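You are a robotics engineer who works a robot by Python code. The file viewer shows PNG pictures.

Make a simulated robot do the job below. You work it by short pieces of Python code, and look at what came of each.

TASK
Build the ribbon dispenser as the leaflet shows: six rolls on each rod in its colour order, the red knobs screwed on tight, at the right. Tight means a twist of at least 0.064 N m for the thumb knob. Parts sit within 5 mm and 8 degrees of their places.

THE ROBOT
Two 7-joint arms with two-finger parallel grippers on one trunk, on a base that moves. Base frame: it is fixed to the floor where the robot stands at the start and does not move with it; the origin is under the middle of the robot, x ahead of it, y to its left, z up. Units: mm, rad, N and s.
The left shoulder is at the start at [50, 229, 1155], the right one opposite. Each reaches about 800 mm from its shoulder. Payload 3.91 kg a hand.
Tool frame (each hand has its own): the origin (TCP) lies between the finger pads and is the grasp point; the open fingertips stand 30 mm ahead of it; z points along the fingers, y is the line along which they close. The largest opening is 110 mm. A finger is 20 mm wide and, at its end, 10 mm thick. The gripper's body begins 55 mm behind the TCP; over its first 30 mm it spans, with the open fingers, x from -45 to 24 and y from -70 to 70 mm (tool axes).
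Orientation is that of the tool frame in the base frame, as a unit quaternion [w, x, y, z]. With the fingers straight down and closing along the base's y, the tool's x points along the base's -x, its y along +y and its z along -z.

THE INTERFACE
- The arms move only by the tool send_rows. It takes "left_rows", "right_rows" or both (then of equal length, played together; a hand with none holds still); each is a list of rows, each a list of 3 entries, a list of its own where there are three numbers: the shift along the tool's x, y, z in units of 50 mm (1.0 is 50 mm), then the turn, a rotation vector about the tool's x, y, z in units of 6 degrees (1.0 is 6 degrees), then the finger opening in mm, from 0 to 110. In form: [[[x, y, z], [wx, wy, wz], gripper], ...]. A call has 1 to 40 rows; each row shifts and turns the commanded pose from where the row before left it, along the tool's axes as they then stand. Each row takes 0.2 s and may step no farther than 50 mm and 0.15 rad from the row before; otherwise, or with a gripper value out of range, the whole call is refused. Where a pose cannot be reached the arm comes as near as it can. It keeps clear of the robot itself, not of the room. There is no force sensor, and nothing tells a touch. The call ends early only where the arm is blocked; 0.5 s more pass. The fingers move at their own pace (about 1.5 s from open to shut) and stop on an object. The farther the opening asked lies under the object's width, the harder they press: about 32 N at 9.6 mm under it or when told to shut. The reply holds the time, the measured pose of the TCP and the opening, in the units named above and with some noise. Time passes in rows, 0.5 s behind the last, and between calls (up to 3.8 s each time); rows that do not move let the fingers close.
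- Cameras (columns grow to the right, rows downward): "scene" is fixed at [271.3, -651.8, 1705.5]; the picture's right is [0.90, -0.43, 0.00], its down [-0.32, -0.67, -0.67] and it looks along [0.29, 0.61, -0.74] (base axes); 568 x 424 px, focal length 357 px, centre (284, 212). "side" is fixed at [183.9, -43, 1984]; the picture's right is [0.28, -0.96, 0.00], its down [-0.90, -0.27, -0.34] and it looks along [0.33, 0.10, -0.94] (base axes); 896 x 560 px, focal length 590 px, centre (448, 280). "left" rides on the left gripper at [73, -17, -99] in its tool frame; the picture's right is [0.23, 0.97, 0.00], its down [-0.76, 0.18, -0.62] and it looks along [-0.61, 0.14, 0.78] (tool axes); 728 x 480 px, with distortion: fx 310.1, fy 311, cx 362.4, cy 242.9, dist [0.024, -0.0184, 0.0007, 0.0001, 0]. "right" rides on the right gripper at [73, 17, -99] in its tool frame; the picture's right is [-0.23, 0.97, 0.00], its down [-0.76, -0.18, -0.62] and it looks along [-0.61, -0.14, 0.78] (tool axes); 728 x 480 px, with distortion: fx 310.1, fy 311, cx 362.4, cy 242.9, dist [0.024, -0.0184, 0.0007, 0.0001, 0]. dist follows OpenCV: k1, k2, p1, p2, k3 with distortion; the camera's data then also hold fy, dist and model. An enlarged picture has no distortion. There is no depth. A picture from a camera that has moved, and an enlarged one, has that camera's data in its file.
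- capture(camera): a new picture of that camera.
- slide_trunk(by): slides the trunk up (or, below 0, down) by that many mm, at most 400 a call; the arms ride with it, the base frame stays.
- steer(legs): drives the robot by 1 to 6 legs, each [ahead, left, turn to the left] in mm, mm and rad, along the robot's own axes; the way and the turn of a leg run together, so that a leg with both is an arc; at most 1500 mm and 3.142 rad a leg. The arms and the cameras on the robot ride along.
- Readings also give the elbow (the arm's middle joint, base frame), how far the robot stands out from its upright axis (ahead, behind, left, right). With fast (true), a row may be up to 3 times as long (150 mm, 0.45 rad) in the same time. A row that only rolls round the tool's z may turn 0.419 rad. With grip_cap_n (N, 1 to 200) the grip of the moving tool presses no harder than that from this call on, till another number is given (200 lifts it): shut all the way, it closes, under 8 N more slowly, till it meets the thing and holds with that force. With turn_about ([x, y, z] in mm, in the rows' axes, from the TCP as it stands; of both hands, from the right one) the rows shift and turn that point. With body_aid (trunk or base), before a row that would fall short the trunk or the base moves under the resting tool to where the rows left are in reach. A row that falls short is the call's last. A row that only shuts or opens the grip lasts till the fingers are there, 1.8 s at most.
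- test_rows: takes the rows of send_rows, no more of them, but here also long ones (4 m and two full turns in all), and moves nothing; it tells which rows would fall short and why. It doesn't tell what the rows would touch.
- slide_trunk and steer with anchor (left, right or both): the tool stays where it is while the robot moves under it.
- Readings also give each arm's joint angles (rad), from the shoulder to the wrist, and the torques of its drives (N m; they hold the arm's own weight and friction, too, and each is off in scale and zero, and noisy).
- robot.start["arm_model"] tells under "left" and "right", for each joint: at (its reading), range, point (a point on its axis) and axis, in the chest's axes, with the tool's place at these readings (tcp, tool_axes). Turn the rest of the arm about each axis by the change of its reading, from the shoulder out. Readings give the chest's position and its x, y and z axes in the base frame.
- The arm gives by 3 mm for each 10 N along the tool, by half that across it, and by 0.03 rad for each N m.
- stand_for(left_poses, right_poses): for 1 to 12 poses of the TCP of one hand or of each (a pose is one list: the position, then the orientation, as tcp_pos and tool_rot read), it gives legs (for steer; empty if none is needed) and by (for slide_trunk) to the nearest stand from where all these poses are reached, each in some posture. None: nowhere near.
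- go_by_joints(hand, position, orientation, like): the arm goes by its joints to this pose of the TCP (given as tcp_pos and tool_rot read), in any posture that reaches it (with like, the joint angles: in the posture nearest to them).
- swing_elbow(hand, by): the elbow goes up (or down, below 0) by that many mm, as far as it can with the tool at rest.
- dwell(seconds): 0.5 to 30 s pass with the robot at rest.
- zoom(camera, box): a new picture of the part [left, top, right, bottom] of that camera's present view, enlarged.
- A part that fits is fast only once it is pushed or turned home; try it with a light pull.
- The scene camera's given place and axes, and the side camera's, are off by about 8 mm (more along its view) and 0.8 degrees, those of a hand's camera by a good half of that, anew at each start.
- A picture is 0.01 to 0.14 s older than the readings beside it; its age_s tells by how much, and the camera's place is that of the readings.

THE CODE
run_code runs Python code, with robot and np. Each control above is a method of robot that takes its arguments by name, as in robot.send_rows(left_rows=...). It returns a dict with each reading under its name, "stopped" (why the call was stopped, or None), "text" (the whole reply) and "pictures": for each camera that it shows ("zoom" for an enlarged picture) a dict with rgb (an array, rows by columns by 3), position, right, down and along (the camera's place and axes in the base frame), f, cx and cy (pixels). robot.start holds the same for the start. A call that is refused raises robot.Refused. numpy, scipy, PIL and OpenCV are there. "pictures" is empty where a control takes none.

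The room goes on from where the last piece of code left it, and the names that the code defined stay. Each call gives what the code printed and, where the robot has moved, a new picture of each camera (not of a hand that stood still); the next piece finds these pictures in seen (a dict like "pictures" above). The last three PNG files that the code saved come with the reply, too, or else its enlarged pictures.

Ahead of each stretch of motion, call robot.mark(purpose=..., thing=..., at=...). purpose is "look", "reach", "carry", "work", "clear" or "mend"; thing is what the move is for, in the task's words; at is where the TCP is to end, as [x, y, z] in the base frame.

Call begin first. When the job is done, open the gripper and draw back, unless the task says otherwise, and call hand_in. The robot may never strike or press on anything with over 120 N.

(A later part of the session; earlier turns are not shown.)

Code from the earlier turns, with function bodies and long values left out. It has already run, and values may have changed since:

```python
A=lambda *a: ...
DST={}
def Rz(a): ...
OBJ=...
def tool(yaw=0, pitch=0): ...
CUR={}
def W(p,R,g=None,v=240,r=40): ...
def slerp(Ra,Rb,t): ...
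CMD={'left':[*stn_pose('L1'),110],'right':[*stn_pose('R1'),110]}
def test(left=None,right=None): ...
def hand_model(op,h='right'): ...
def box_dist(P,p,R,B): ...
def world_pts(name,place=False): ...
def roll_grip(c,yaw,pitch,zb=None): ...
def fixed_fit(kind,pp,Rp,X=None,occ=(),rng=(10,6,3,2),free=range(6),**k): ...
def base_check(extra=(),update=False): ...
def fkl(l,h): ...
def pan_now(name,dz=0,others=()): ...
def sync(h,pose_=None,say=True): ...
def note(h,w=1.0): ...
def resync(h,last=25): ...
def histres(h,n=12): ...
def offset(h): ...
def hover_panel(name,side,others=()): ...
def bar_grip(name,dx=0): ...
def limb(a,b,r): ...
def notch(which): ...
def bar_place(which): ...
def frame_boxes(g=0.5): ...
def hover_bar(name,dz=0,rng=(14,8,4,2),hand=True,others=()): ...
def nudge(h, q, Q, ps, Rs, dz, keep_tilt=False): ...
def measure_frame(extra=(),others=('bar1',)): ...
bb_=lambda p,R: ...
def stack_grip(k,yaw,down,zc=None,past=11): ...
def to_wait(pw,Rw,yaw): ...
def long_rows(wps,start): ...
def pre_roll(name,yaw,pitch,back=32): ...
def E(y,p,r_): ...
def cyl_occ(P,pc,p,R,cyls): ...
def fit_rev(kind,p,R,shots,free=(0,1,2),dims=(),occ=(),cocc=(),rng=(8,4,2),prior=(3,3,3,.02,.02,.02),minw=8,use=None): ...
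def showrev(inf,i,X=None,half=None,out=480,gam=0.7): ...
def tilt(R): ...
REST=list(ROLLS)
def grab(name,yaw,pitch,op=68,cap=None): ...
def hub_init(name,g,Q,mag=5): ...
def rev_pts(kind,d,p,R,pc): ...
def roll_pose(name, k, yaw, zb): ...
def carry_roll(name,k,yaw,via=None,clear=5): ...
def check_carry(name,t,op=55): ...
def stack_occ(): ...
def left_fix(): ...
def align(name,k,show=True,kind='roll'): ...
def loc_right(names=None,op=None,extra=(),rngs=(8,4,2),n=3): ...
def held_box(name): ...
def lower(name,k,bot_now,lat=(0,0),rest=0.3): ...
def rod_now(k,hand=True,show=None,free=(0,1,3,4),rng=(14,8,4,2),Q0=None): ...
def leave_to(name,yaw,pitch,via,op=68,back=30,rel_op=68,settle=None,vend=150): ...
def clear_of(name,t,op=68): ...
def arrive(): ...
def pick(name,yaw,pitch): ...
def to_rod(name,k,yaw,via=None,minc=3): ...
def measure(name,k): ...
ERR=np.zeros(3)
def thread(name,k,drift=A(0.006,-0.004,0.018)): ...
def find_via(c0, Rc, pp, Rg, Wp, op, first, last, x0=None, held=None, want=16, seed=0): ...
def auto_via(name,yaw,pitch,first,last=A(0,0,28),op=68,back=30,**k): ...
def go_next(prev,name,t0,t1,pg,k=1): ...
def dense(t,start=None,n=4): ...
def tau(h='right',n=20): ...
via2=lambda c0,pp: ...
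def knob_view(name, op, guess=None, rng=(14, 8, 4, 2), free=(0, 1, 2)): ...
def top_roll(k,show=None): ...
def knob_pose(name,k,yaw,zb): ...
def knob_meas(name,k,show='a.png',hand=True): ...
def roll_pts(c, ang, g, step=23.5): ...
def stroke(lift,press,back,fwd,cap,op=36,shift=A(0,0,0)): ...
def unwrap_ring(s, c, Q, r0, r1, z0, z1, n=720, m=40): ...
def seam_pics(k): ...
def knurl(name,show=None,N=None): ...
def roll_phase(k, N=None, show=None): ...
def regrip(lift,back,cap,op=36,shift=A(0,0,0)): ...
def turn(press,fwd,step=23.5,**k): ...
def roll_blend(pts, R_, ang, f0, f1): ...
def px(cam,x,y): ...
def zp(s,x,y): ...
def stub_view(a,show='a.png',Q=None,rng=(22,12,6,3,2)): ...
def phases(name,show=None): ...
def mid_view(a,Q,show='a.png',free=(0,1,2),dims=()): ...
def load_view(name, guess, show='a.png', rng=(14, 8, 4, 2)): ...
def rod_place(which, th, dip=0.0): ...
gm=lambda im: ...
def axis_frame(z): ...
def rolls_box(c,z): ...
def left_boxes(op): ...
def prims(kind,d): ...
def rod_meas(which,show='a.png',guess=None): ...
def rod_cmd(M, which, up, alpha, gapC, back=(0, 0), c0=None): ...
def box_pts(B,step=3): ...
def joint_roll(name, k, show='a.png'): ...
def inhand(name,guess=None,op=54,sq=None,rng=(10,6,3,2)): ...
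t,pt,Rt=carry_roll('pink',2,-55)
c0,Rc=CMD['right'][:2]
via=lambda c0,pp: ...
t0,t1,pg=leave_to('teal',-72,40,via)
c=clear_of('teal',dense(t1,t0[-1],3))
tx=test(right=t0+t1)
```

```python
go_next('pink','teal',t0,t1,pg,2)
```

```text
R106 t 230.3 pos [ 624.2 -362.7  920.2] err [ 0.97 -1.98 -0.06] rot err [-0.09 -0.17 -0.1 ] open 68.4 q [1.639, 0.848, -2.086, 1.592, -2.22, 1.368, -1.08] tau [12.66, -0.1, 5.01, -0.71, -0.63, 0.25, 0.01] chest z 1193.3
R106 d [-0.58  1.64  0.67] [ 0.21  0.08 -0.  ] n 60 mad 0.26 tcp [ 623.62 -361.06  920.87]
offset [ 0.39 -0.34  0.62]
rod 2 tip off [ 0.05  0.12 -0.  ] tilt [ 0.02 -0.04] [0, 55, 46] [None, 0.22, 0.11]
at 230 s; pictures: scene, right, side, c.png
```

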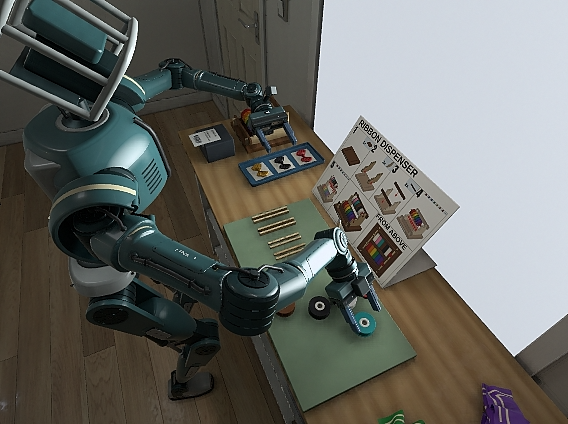

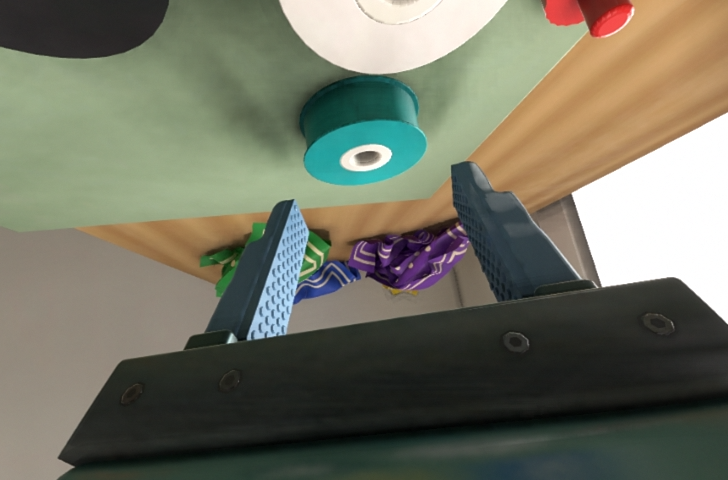

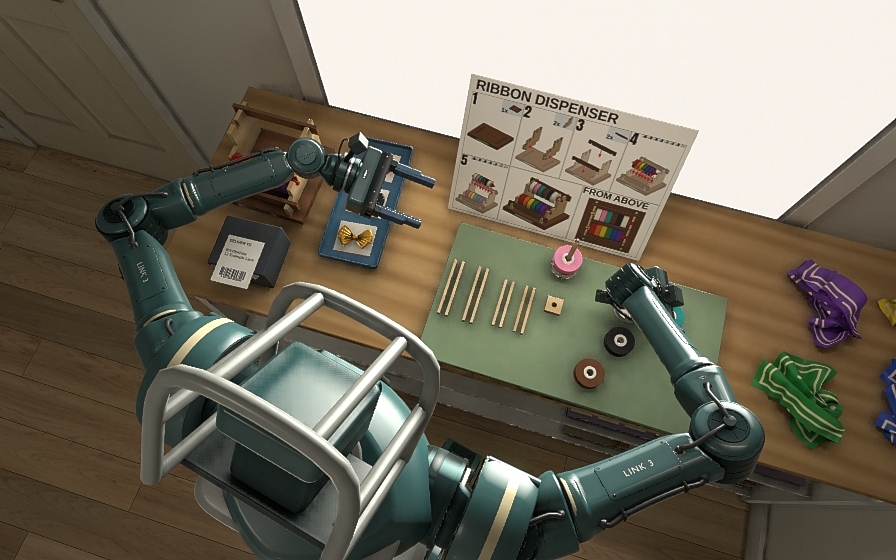

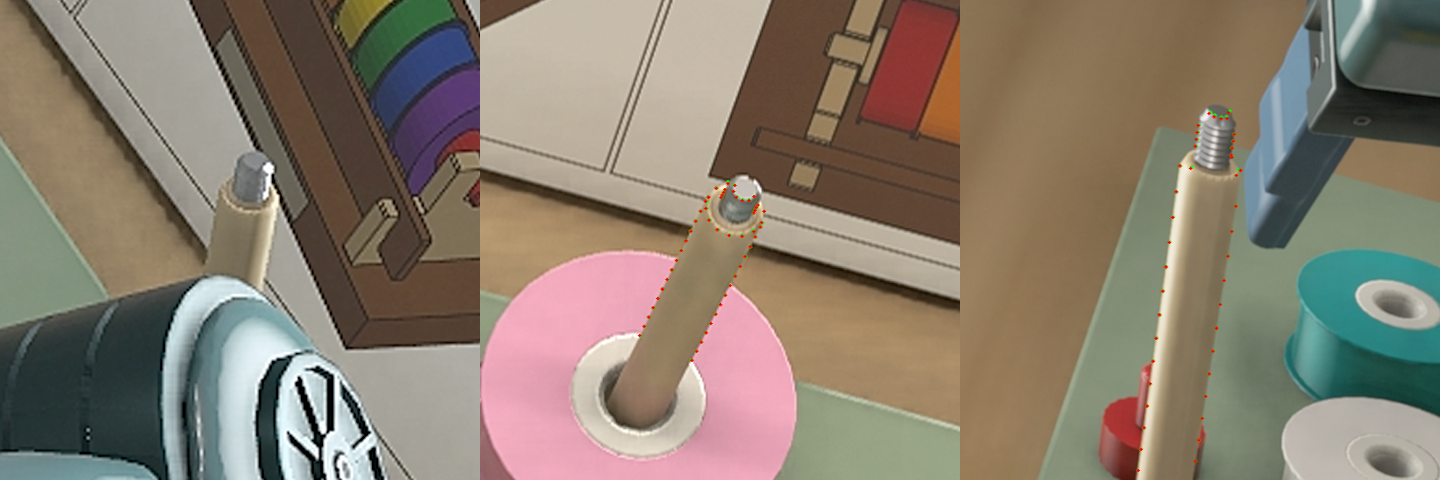

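```python
DST[CUR['right']][2]-=1.0
pick('teal',-72,40)
c0,Rc=CMD['right'][:2]
via=[W(c0+A(-8,45,160),slerp(Rc,tool(-55,40),0.5),r=60)]
t,pt,Rt=carry_roll('teal',2,-55,via); c=check_carry('teal',dense(t,tuple(CMD['right']),3)); print(c); assert min(c[:-3])>=9
es=to_rod('teal',2,-55,via)
(qa,Qa),(qb,Qb)=joint_roll('teal',2)
```

```text
offset [ 0.39 -0.34 -0.38]
R107 t 232.9 pos [ 622.8 -362.4  889.3] err [-0.05 -2.02 -1.34] rot err [ 0.19 -0.27  0.2 ] open 52.6 q [1.576, 0.826, -2.098, 1.557, -2.257, 1.325, -1.037] tau [13.15, -0.42, 4.8, -0.59, -0.59, 0.29, -0.07] chest z 1193.3
in hand teal [-4.6   0.03 19.34] d [-0.74  0.03  1.19] axis dev [-0.07  0.31] sq 1.7 [69, 68] [0.13, 0.08] True
[23, 23, 23, 23, 23, 26, 33, 44, 56, 70, 79, 80, 78, 80, 84, 79, 74, 73, 63, 52, 39, 27, 18, 17, 15, 14, 12, 9, 7, 4]
[23, 26, 56, 80, 84, 73, 39, 17, 12, 4] every row is in reach end clear 16.571691163888723
R108 t 235.3 pos [ 666.3 -142.2 1044.1] err [ 1.74 -1.53  0.11] rot err [ 0.   -0.05 -0.29] open 52.3 q [1.808, 0.449, -1.888, 1.681, -2.007, 1.644, -1.1] tau [14.08, -0.2, 5.42, -1.21, -0.69, 0.19, -0.04] chest z 1193.4
in hand teal [-4.22  0.04 18.8 ] d [ 0.38  0.01 -0.54] axis dev [0.08 0.08] sq 2.0 [82, 69] [0.14, 0.12] True
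outside cams: roll-tip [-0.42 -0.29  7.49] tilt [ 0.26 -0.15] [62, 0, 49] [0.16, None, 0.14] | tip moved [ 0.15 -0.3  -0.  ] [25, 0, 26]
hand cam:     roll-tip [-0.57  0.25  7.49] [25, 42] [0.19, 0.25]
R108 d [-1.26  0.63  1.75] [-0.01  0.15  0.02] n 99 mad 0.21 tcp [ 665.04 -141.57 1045.85]
by standing rolls [-0.03 -0.41  7.01] [ 0.21 -0.01]
err [-0.34 -0.15  7.33] spread [0.54 0.67 0.48]
outside [-0.25 -0.59  7.47] [ 0.25 -0.12] sq 2.09 [62, 10, 52] [0.19, 0.39, 0.15] in tool [-4.56 -0.26 18.49]
all     [-0.18 -0.4   7.26] [ 0.27 -0.56] sq 2.40 [61, 10, 51, 64] [0.22, 0.52, 0.26, 0.52] in tool [-4.43 -0.17 18.66]
at 235 s; pictures: scene, right, side, a.png
```

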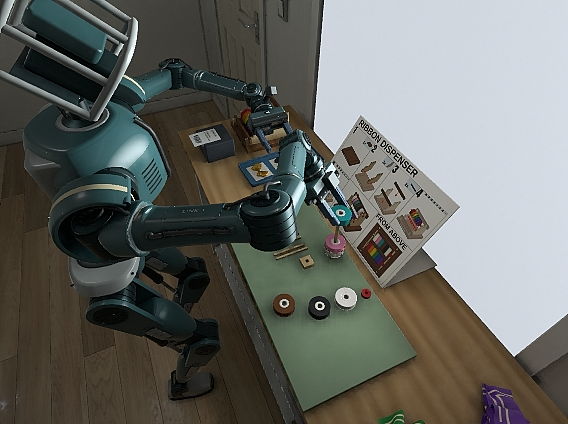

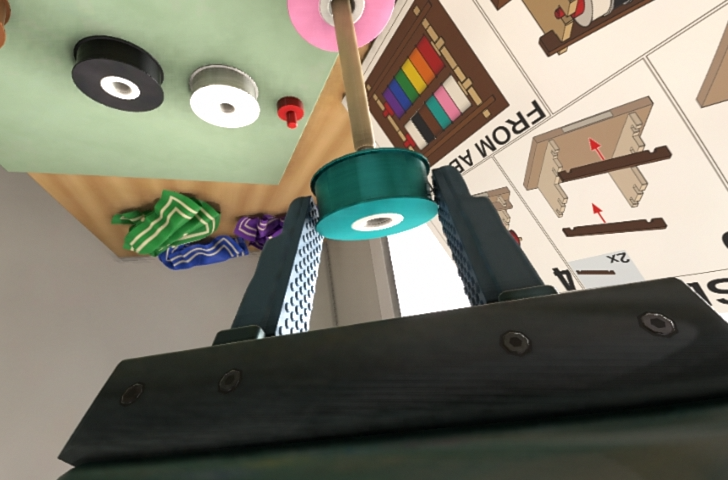

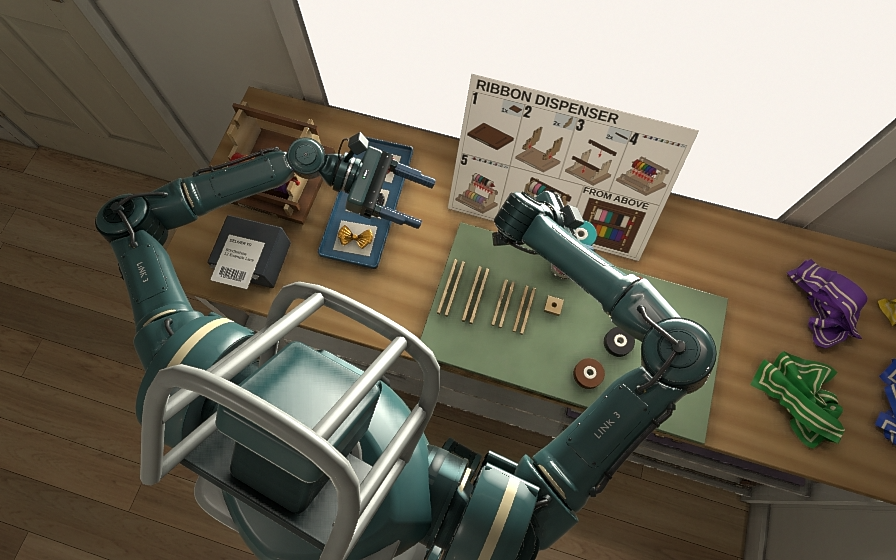

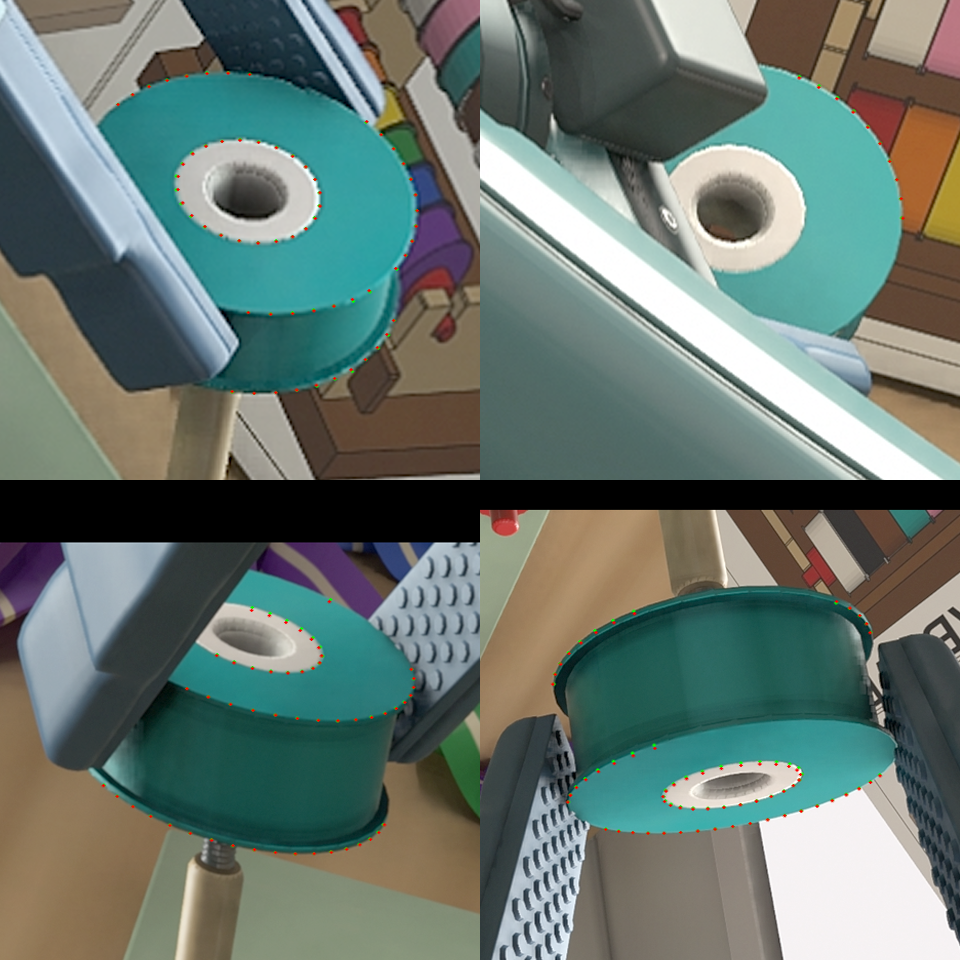

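```python
ERR[:]=A(-0.3,-0.3,7.3)
q=thread('teal',2,drift=A(0.004,0.005,0.008))
c0,Rc=CMD['right'][:2]
via=lambda c0,pp:[(c0-Rc[:,2]*46,0,68,28),(A(560,-160,985),0.4,68,50),(pp+A(0,0,28),1,68,22)]
t0,t1,pg=leave_to('brown',-50,22,via)
c=clear_of('brown',dense(t1,t0[-1],3)); print(c); tx=test(right=t0+t1+[(pg,tool(-50,22),68)]); print(tx)
```

```text
R109 t 237.1 pos [ 666.7 -141.8  947.3] err [ 2.28 -0.82  1.89] rot err [-0.18 -0.15  0.08] open 52.3 q [1.646, 0.405, -2.002, 1.627, -2.149, 1.515, -0.988] tau [11.99, -0.45, 4.2, -0.06, 0.0, -0.15, 0.03] chest z 1195.3
in hand teal [-4.12  0.1  18.45] d [ 0.1   0.06 -0.35] axis dev [0.35 0.09] sq 2.0 [71, 61] [0.15, 0.12] True
roll over its place [ 0.66 -0.69 -0.56] [ 0.43 -0.31] [56, 0, 23] [0.2, None, 0.16]
[5, 5, 5, 5, 7, 12, 11, 14, 19, 22, 26, 33, 40, 50, 62, 68, 67, 70, 74, 70, 64, 59, 54, 50, 49, 47, 46]
every row is in reach
at 237 s; pictures: scene, right, side, b.png
```

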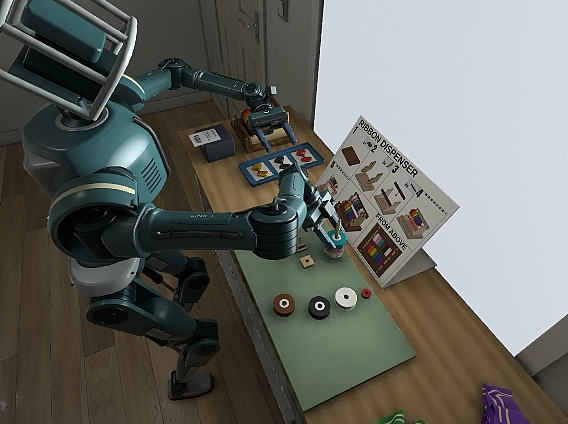

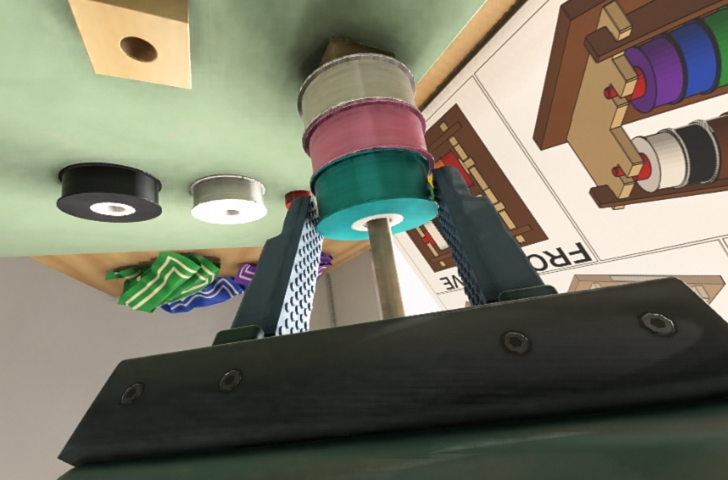

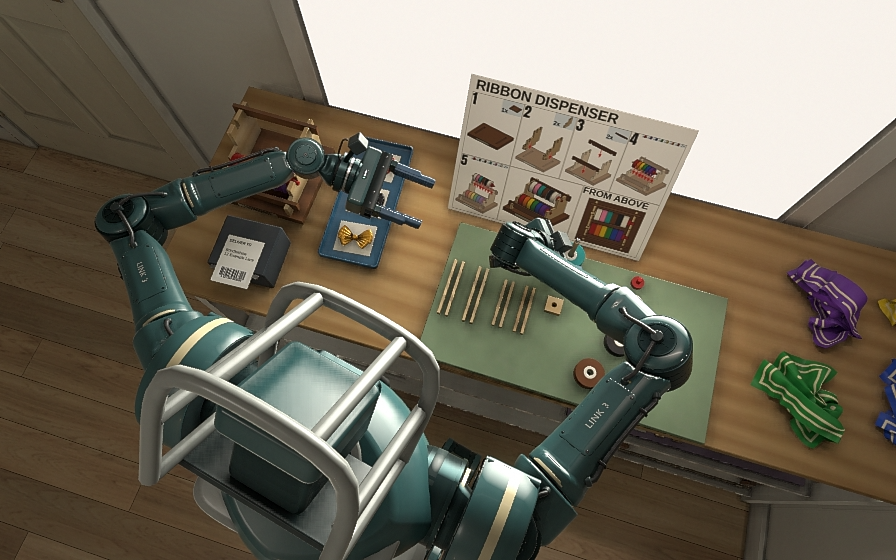

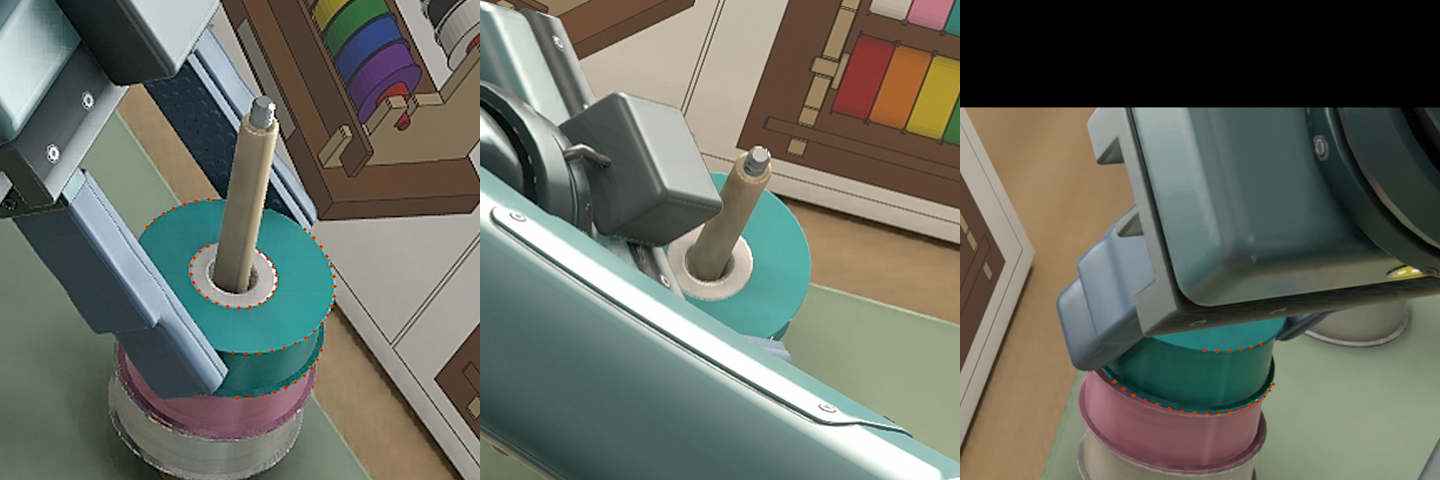

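```python
via=lambda c0,pp:[(c0-Rc[:,2]*58,0,68,28),(A(560,-150,985),0.4,68,50),(pp+A(0,0,28),1,68,22)]
t0,t1,pg=leave_to('brown',-50,22,via)
c=clear_of('brown',dense(t1,t0[-1],3)); print(c); assert min(c[6:])>13
go_next('teal','brown',t0,t1,pg,2)
```

```text
[5, 5, 5, 6, 9, 15, 17, 22, 27, 29, 31, 36, 41, 50, 61, 69, 67, 68, 72, 72, 66, 60, 55, 50, 49, 48, 46]
R111 t 239.8 pos [ 472.3 -241.7  922. ] err [ 3.63 -2.2  -0.41] rot err [-0.25 -0.13  0.1 ] open 68.1 q [1.672, 1.157, -2.077, 2.306, -2.199, 1.386, -1.147] tau [8.11, -1.18, 4.48, 0.76, -0.24, 0.16, 0.03] chest z 1195.2
R111 d [-1.05  0.66  0.86] [0.02 0.12 0.  ] n 161 mad 0.34 tcp [ 471.25 -241.04  922.86]
offset [ 2.59 -1.55  0.45]
rod 2 tip off [ 0.32  0.05 -0.  ] tilt [ 0.02 -0.07] [46, 46, 42] [0.27, 0.22, 0.31]
at 240 s; pictures: scene, right, side, c.png
```

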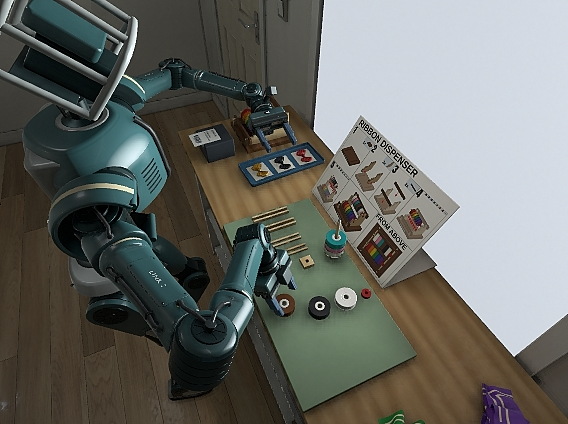

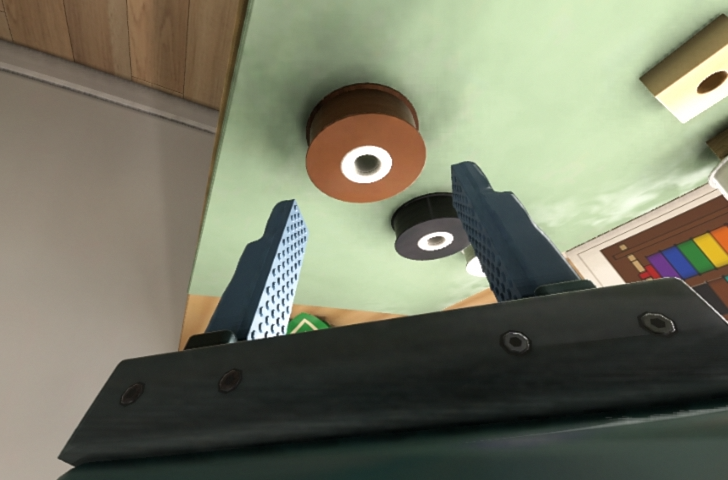

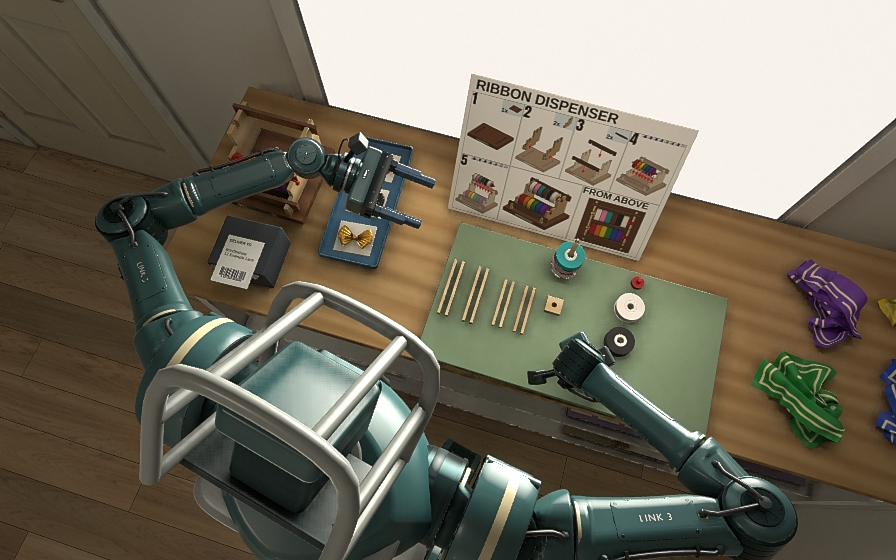

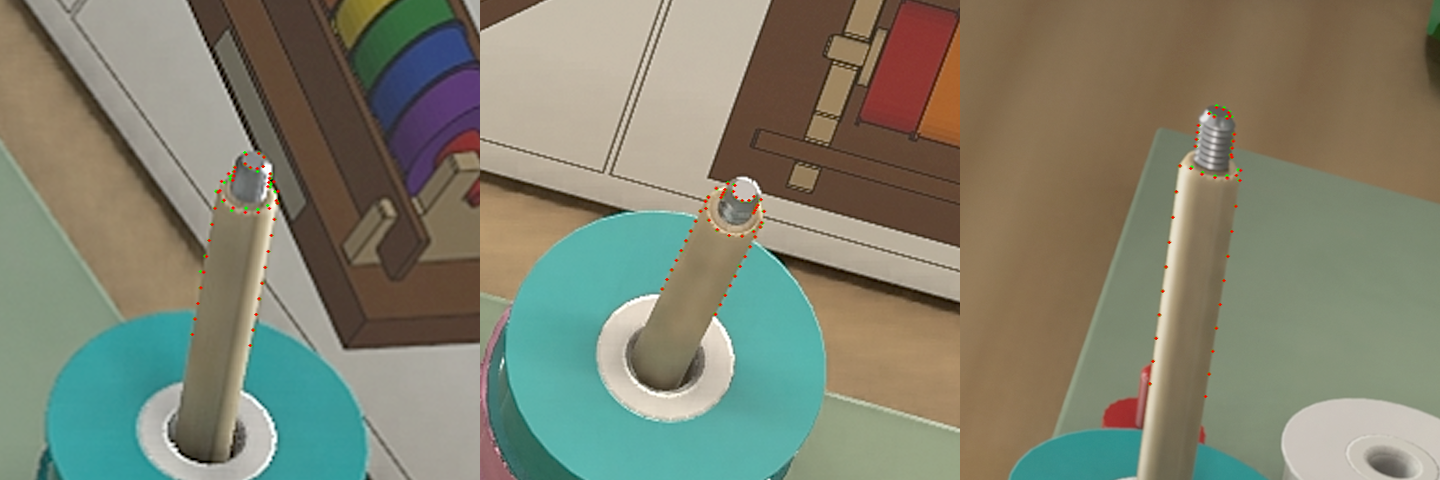

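```python
DST[CUR['right']][:3]-=offset('right')*A(0.25,0.25,0)+A(0,0,0.5)
pick('brown',-50,22)
t,pt,Rt=carry_roll('brown',2,-50); c=check_carry('brown',dense(t,tuple(CMD['right']),3)); print(c); assert min(c[:-3])>=9
es=to_rod('brown',2,-50)
(qa,Qa),(qb,Qb)=joint_roll('brown',2)
```

```text
offset [ 1.94 -1.16 -0.05]
R112 t 242.1 pos [ 468.  -240.1  891.6] err [ 1.27 -1.76 -0.86] rot err [ 0.13 -0.21 -0.11] open 54.1 q [1.614, 1.129, -2.136, 2.278, -2.29, 1.323, -1.086] tau [8.15, -0.61, 4.24, 1.26, -0.27, 0.27, 0.02] chest z 1195.1
in hand brown [-4.31 -0.19 16.88] d [-2.43 -0.19  1.53] axis dev [-0.45  0.22] sq 0.4 [72, 70] [0.22, 0.23] True
[32, 32, 32, 32, 32, 34, 38, 45, 54, 65, 77, 89, 100, 112, 105, 92, 80, 69, 55, 43, 33, 25, 18, 18, 16, 14, 12, 9, 6, 4]
[32, 34, 54, 89, 105, 69, 33, 18, 12, 4] every row is in reach end clear 22.291726828647136
R113 t 244.5 pos [ 670.  -147.3 1047.7] err [ 2.41 -1.47  1.46] rot err [-0.09 -0.33 -0.18] open 53.2 q [1.829, 0.531, -1.84, 1.574, -1.724, 1.496, -1.381] tau [13.91, 0.08, 5.6, -1.12, -0.53, -0.01, -0.01] chest z 1194.1
in hand brown [-3.28 -0.07 15.54] d [ 1.02  0.12 -1.35] axis dev [ 0.17 -0.27] sq 1.2 [76, 63] [0.43, 0.41] True
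outside cams: roll-tip [0.56 1.66 8.42] tilt [-0.3  -0.49] [37, 0, 56] [0.52, None, 0.31] | tip moved [ 0.15 -0.09 -0.  ] [18, 0, 25]
hand cam:     roll-tip [ 1.28 -0.28  8.42] [17, 20] [0.11, 0.26]
R113 d [-0.96  0.87  0.23] [0.01 0.13 0.05] n 144 mad 0.22 tcp [ 669.04 -146.43 1047.93]
by standing rolls [0.74 0.64 7.59] [-0.3  -0.23]
err [0.86 0.67 8.14] spread [0.72 1.93 0.82]
outside [0.58 1.28 8.34] [-0.14 -0.31] sq 2.20 [37, 0, 57] [0.26, None, 0.2] in tool [-3.05  0.25 14.64]
all     [0.2  1.42 8.32] [ 0.14 -0.32] sq 2.34 [40, 0, 57, 78] [0.57, None, 0.52, 0.29] in tool [-2.78  0.11 14.56]
at 245 s; pictures: scene, right, side, a.png
```

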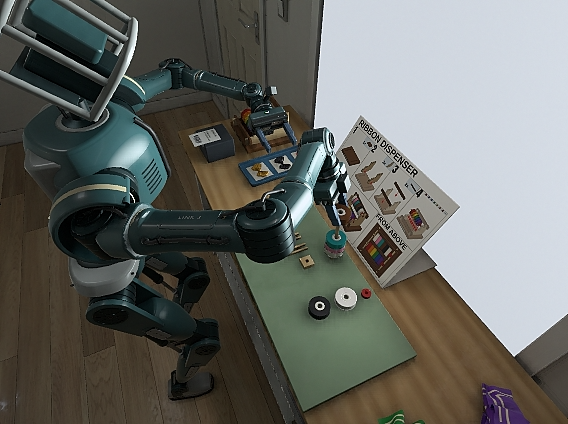

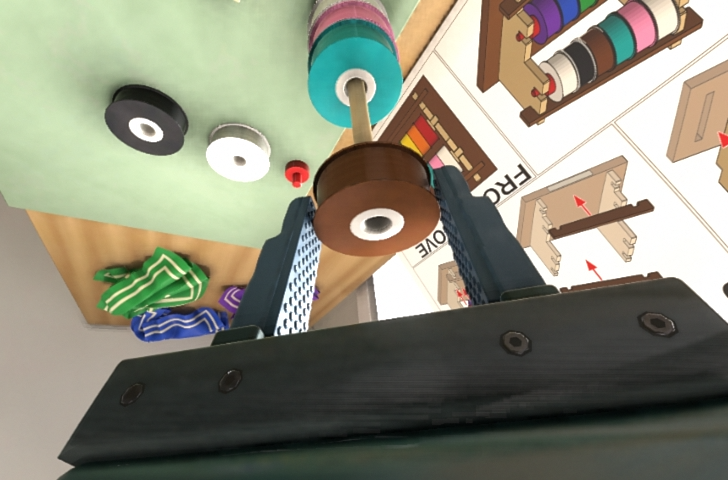

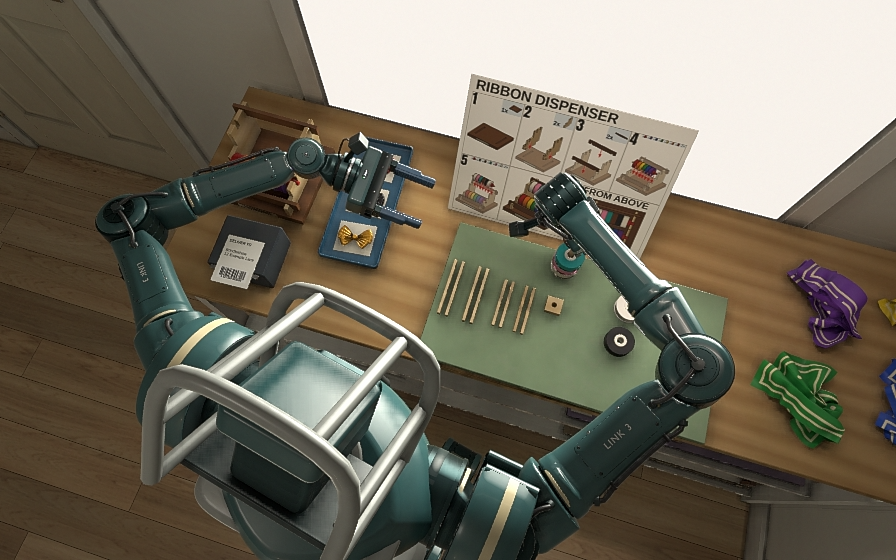

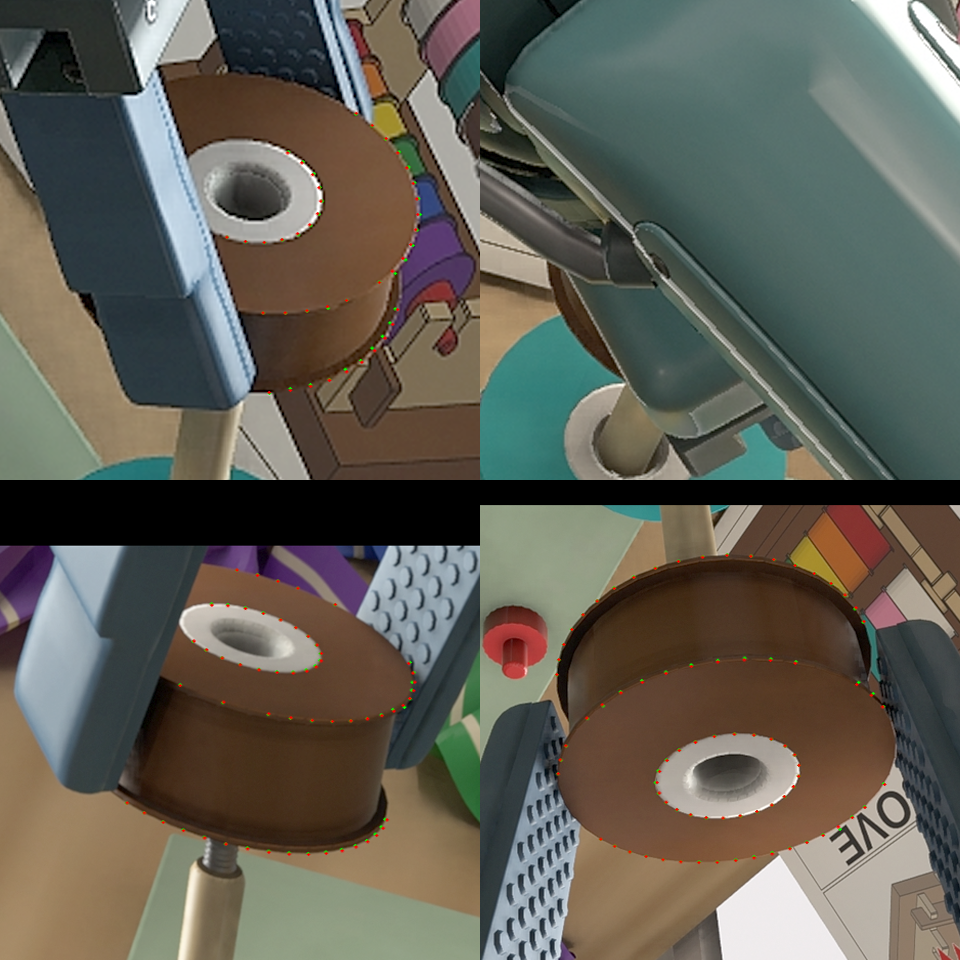

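```python
ERR[:]=A(0.5,1.2,8.2)
q=thread('brown',2,drift=A(0.004,0.0,0.004))
c0,Rc=CMD['right'][:2]
via=lambda c0,pp:[(c0-Rc[:,2]*56,0,68,25),(A(590,-170,1020),0.3,68,45),(pp+A(0,0,30),1,68,24)]
t0,t1,pg=leave_to('black',-35,22,via)
c=clear_of('black',dense(t1,t0[-1],3)); print(c); tx=test(right=t0+t1+[(pg,tool(-35,22),68)]); print(tx)
```

```text
R114 t 246.2 pos [ 668. -148.  967.] err [ 1.55 -0.91 -0.32] rot err [-0.1  -0.57 -0.04] open 53.1 q [1.695, 0.522, -1.918, 1.578, -1.85, 1.363, -1.302] tau [12.69, -0.38, 4.27, -0.26, 0.05, 0.06, 0.02] chest z 1197.1
in hand brown [-3.01 -0.07 15.04] d [ 0.28  0.   -0.5 ] axis dev [ 0.13 -0.21] sq 1.3 [69, 58] [0.27, 0.28] True
roll over its place [-0.6  -0.12 -0.85] [-0.22 -0.68] [39, 0, 42] [0.34, None, 0.25]
[4, 4, 4, 4, 8, 14, 18, 14, 11, 11, 16, 28, 31, 34, 40, 49, 59, 70, 72, 63, 55, 48, 41, 35, 33, 31, 29]
every row is in reach
at 246 s; pictures: scene, right, side, b.png
```

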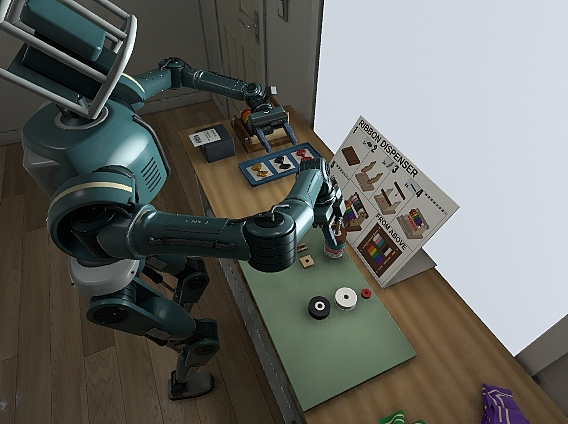

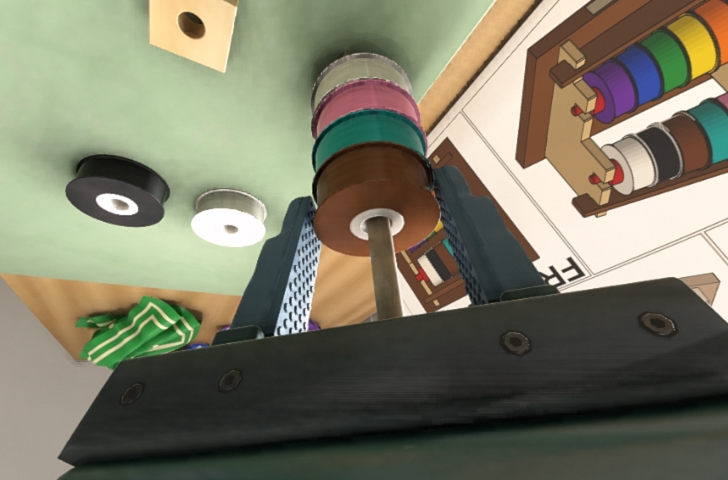

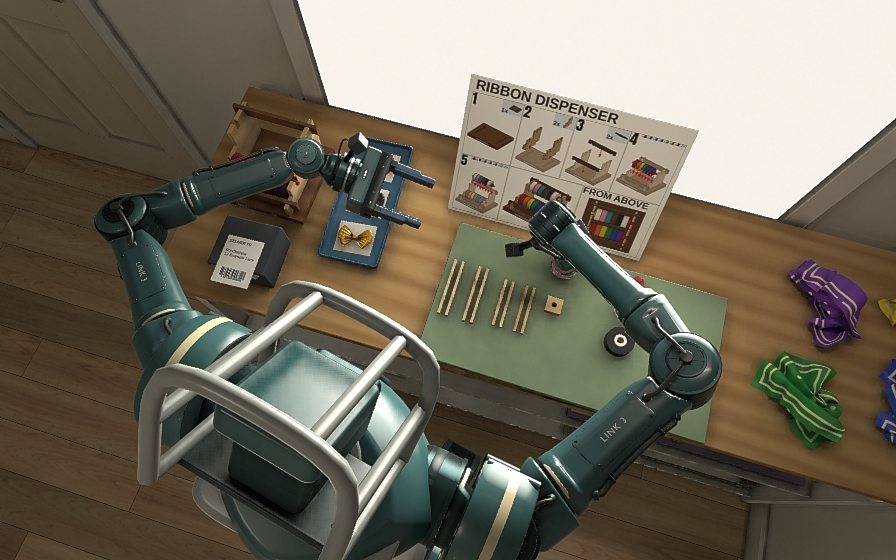

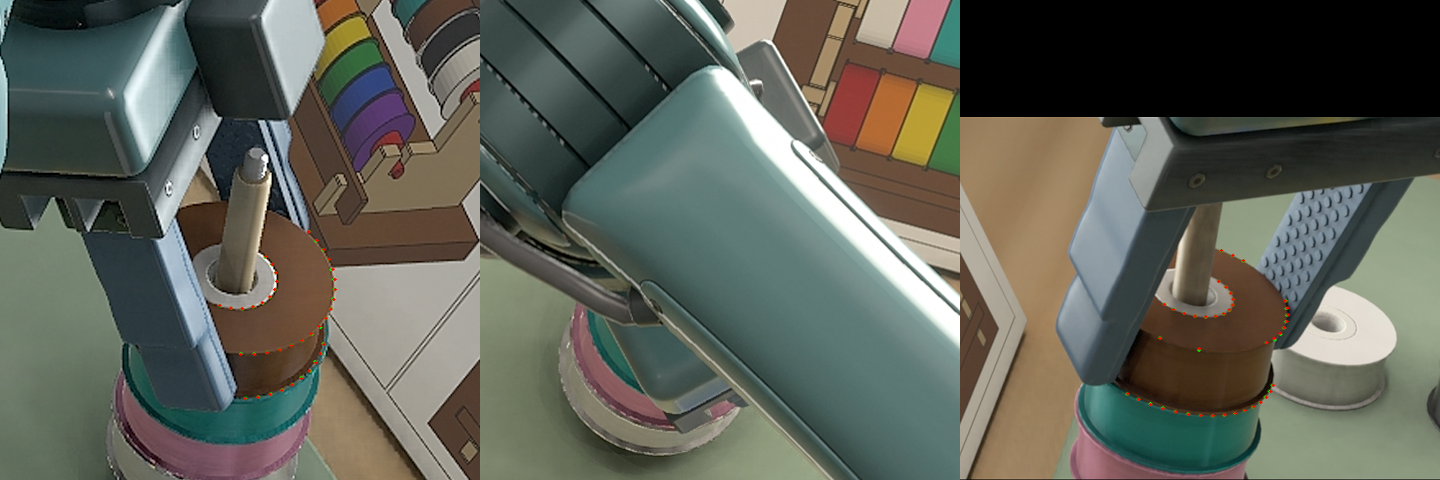

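```python
via=lambda c0,pp:[(c0-Rc[:,2]*48+A(-10,12,0),0,68,25),(A(585,-150,1015),0.3,68,45),(pp+A(0,0,30),1,68,24)]
t0,t1,pg=leave_to('black',-35,22,via)
c=clear_of('black',dense(t1,t0[-1],3)); print(c); assert min(c[6:])>13
go_next('brown','black',t0,t1,pg,2)
```

```text
[4, 4, 4, 4, 7, 14, 18, 23, 26, 27, 30, 33, 30, 32, 38, 47, 58, 68, 73, 64, 56, 49, 42, 35, 33, 31, 29]
R116 t 249.2 pos [ 544.1 -284.5  922.6] err [-0.99  0.89  0.19] rot err [ 0.09 -0.06 -0.33] open 68.2 q [1.735, 1.15, -2.089, 2.037, -2.089, 1.155, -1.634] tau [9.73, -0.53, 5.46, 0.42, -0.25, 0.02, -0.03] chest z 1192.8
R116 d [-0.31  0.88  0.72] [0.09 0.12 0.13] n 155 mad 0.28 tcp [ 543.79 -283.62  923.32]
offset [-1.3   1.78  0.91]
rod 2 tip off [ 0.3   0.07 -0.  ] tilt [ 0.03 -0.02] [37, 38, 32] [0.52, 0.27, 0.48]
at 249 s; pictures: scene, right, side, c.png
```

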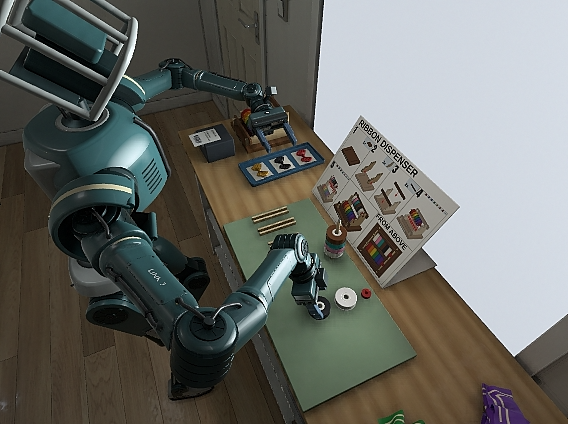

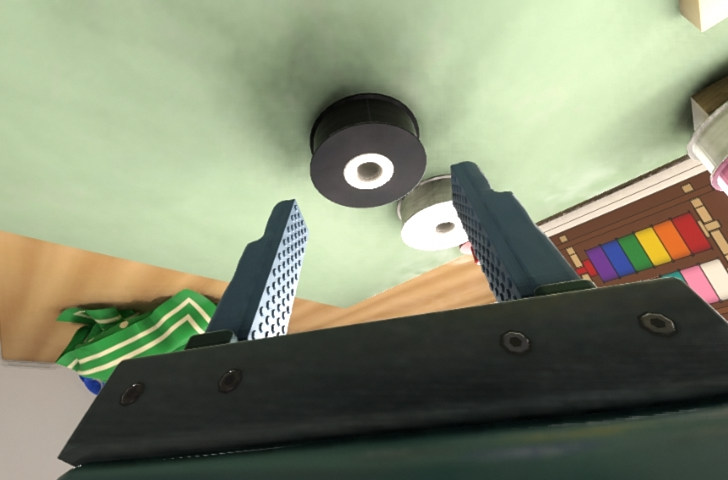

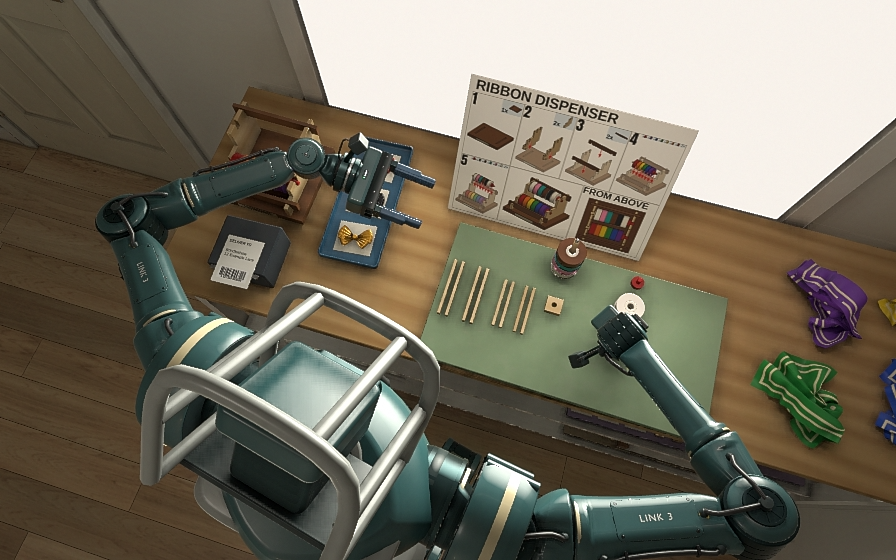

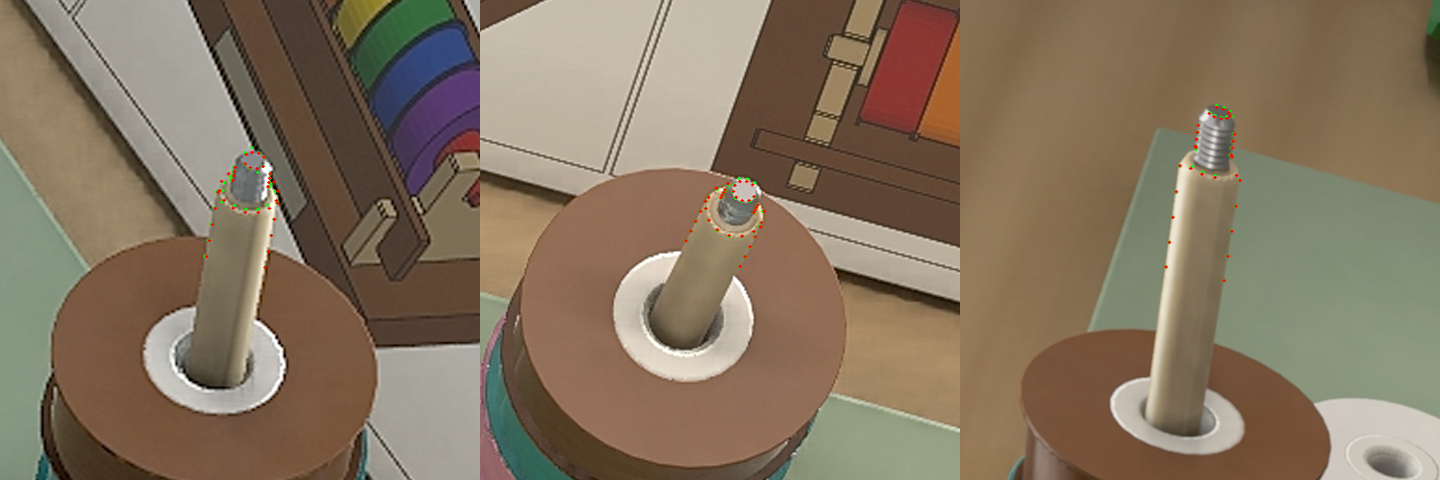

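```python
DST[CUR['right']][:3]-=offset('right')*A(0.25,0.25,0)+A(0,0,0.7)
def pick(name,yaw,pitch):
    r=grab(name,yaw,pitch,cap=8); op=r['right_opening']; assert 49<op<56,op
    pg,Rg=roll_grip(OBJ[name][1],yaw,pitch); REST.remove(name)
    inf=inhand(name,(Rg.T@(OBJ[name][1]-pg),Rg.T@Rz(yaw)),op=op,rng=(16,10,6,3,2)); assert max(inf['mad'])<0.8
    return inf
pick('black',-35,22)
c0,Rc=CMD['right'][:2]
via=[W(c0+A(25,30,160),slerp(Rc,tool(-45,22),0.5),r=60)]
t,pt,Rt=carry_roll('black',2,-45,via); c=check_carry('black',dense(t,tuple(CMD['right']),3)); print(c); assert min(c[:-3])>=9
es=to_rod('black',2,-45,via)
(qa,Qa),(qb,Qb)=joint_roll('black',2)
```

```text
offset [-0.97  1.33  0.21]
R117 t 251.4 pos [ 547.  -286.4  894.3] err [0.94 0.32 2.1 ] rot err [ 0.13 -0.02  0.18] open 54.1 q [1.66, 1.121, -2.103, 1.986, -2.147, 1.089, -1.611] tau [9.77, -0.68, 5.29, 0.38, -0.35, 0.02, -0.05] chest z 1193.1
in hand black [-0.46 -0.24 18.31] d [ 1.43 -0.24  2.98] axis dev [-0.49 -0.  ] sq 0.4 [76, 66] [0.39, 0.3] True
[16, 16, 16, 16, 16, 17, 24, 33, 44, 57, 70, 84, 92, 88, 87, 81, 71, 59, 46, 33, 23, 19, 15, 16, 15, 13, 11, 9, 6, 4]
[16, 17, 44, 84, 87, 59, 23, 16, 11, 4] every row is in reach end clear 28.507093498207418
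R118 t 253.9 pos [ 670.1 -149.  1048. ] err [ 0.96 -0.49 -0.99] rot err [ 0.    0.17 -0.01] open 53.7 q [1.847, 0.546, -1.864, 1.583, -1.712, 1.456, -1.475] tau [14.92, -0.06, 5.64, -1.41, -0.44, -0.05, -0.03] chest z 1195.7
in hand black [ 0.02 -0.12 17.54] d [ 0.48  0.12 -0.78] axis dev [0.12 0.11] sq 0.7 [78, 62] [0.39, 0.38] True
outside cams: roll-tip [-0.14  1.56  5.94] tilt [ 0.26 -0.33] [30, 0, 46] [0.6, None, 0.27] | tip moved [ 0.33 -0.01 -0.  ] [10, 0, 24]
hand cam:     roll-tip [ 0.4  -0.37  5.94] [11, 10] [0.33, 0.49]
R118 d [-0.09 -0.24  0.56] [-0.03  0.04 -0.  ] n 60 mad 0.22 tcp [ 670.01 -149.24 1048.56]
by standing rolls [ 0.24 -0.15  5.1 ] [0.39 0.03]
err [0.16 0.35 5.66] spread [0.54 1.93 0.84]
outside [0.01 1.33 5.86] [ 0.52 -0.18] sq 1.49 [36, 0, 50] [0.61, None, 0.23] in tool [ 0.79  0.74 16.42]
all     [-0.3   0.61  5.67] [ 0.7  -0.01] sq 1.77 [30, 0, 51, 78] [0.83, None, 0.51, 0.32] in tool [ 0.59  0.11 16.7 ]
at 254 s; pictures: scene, right, side, a.png
```

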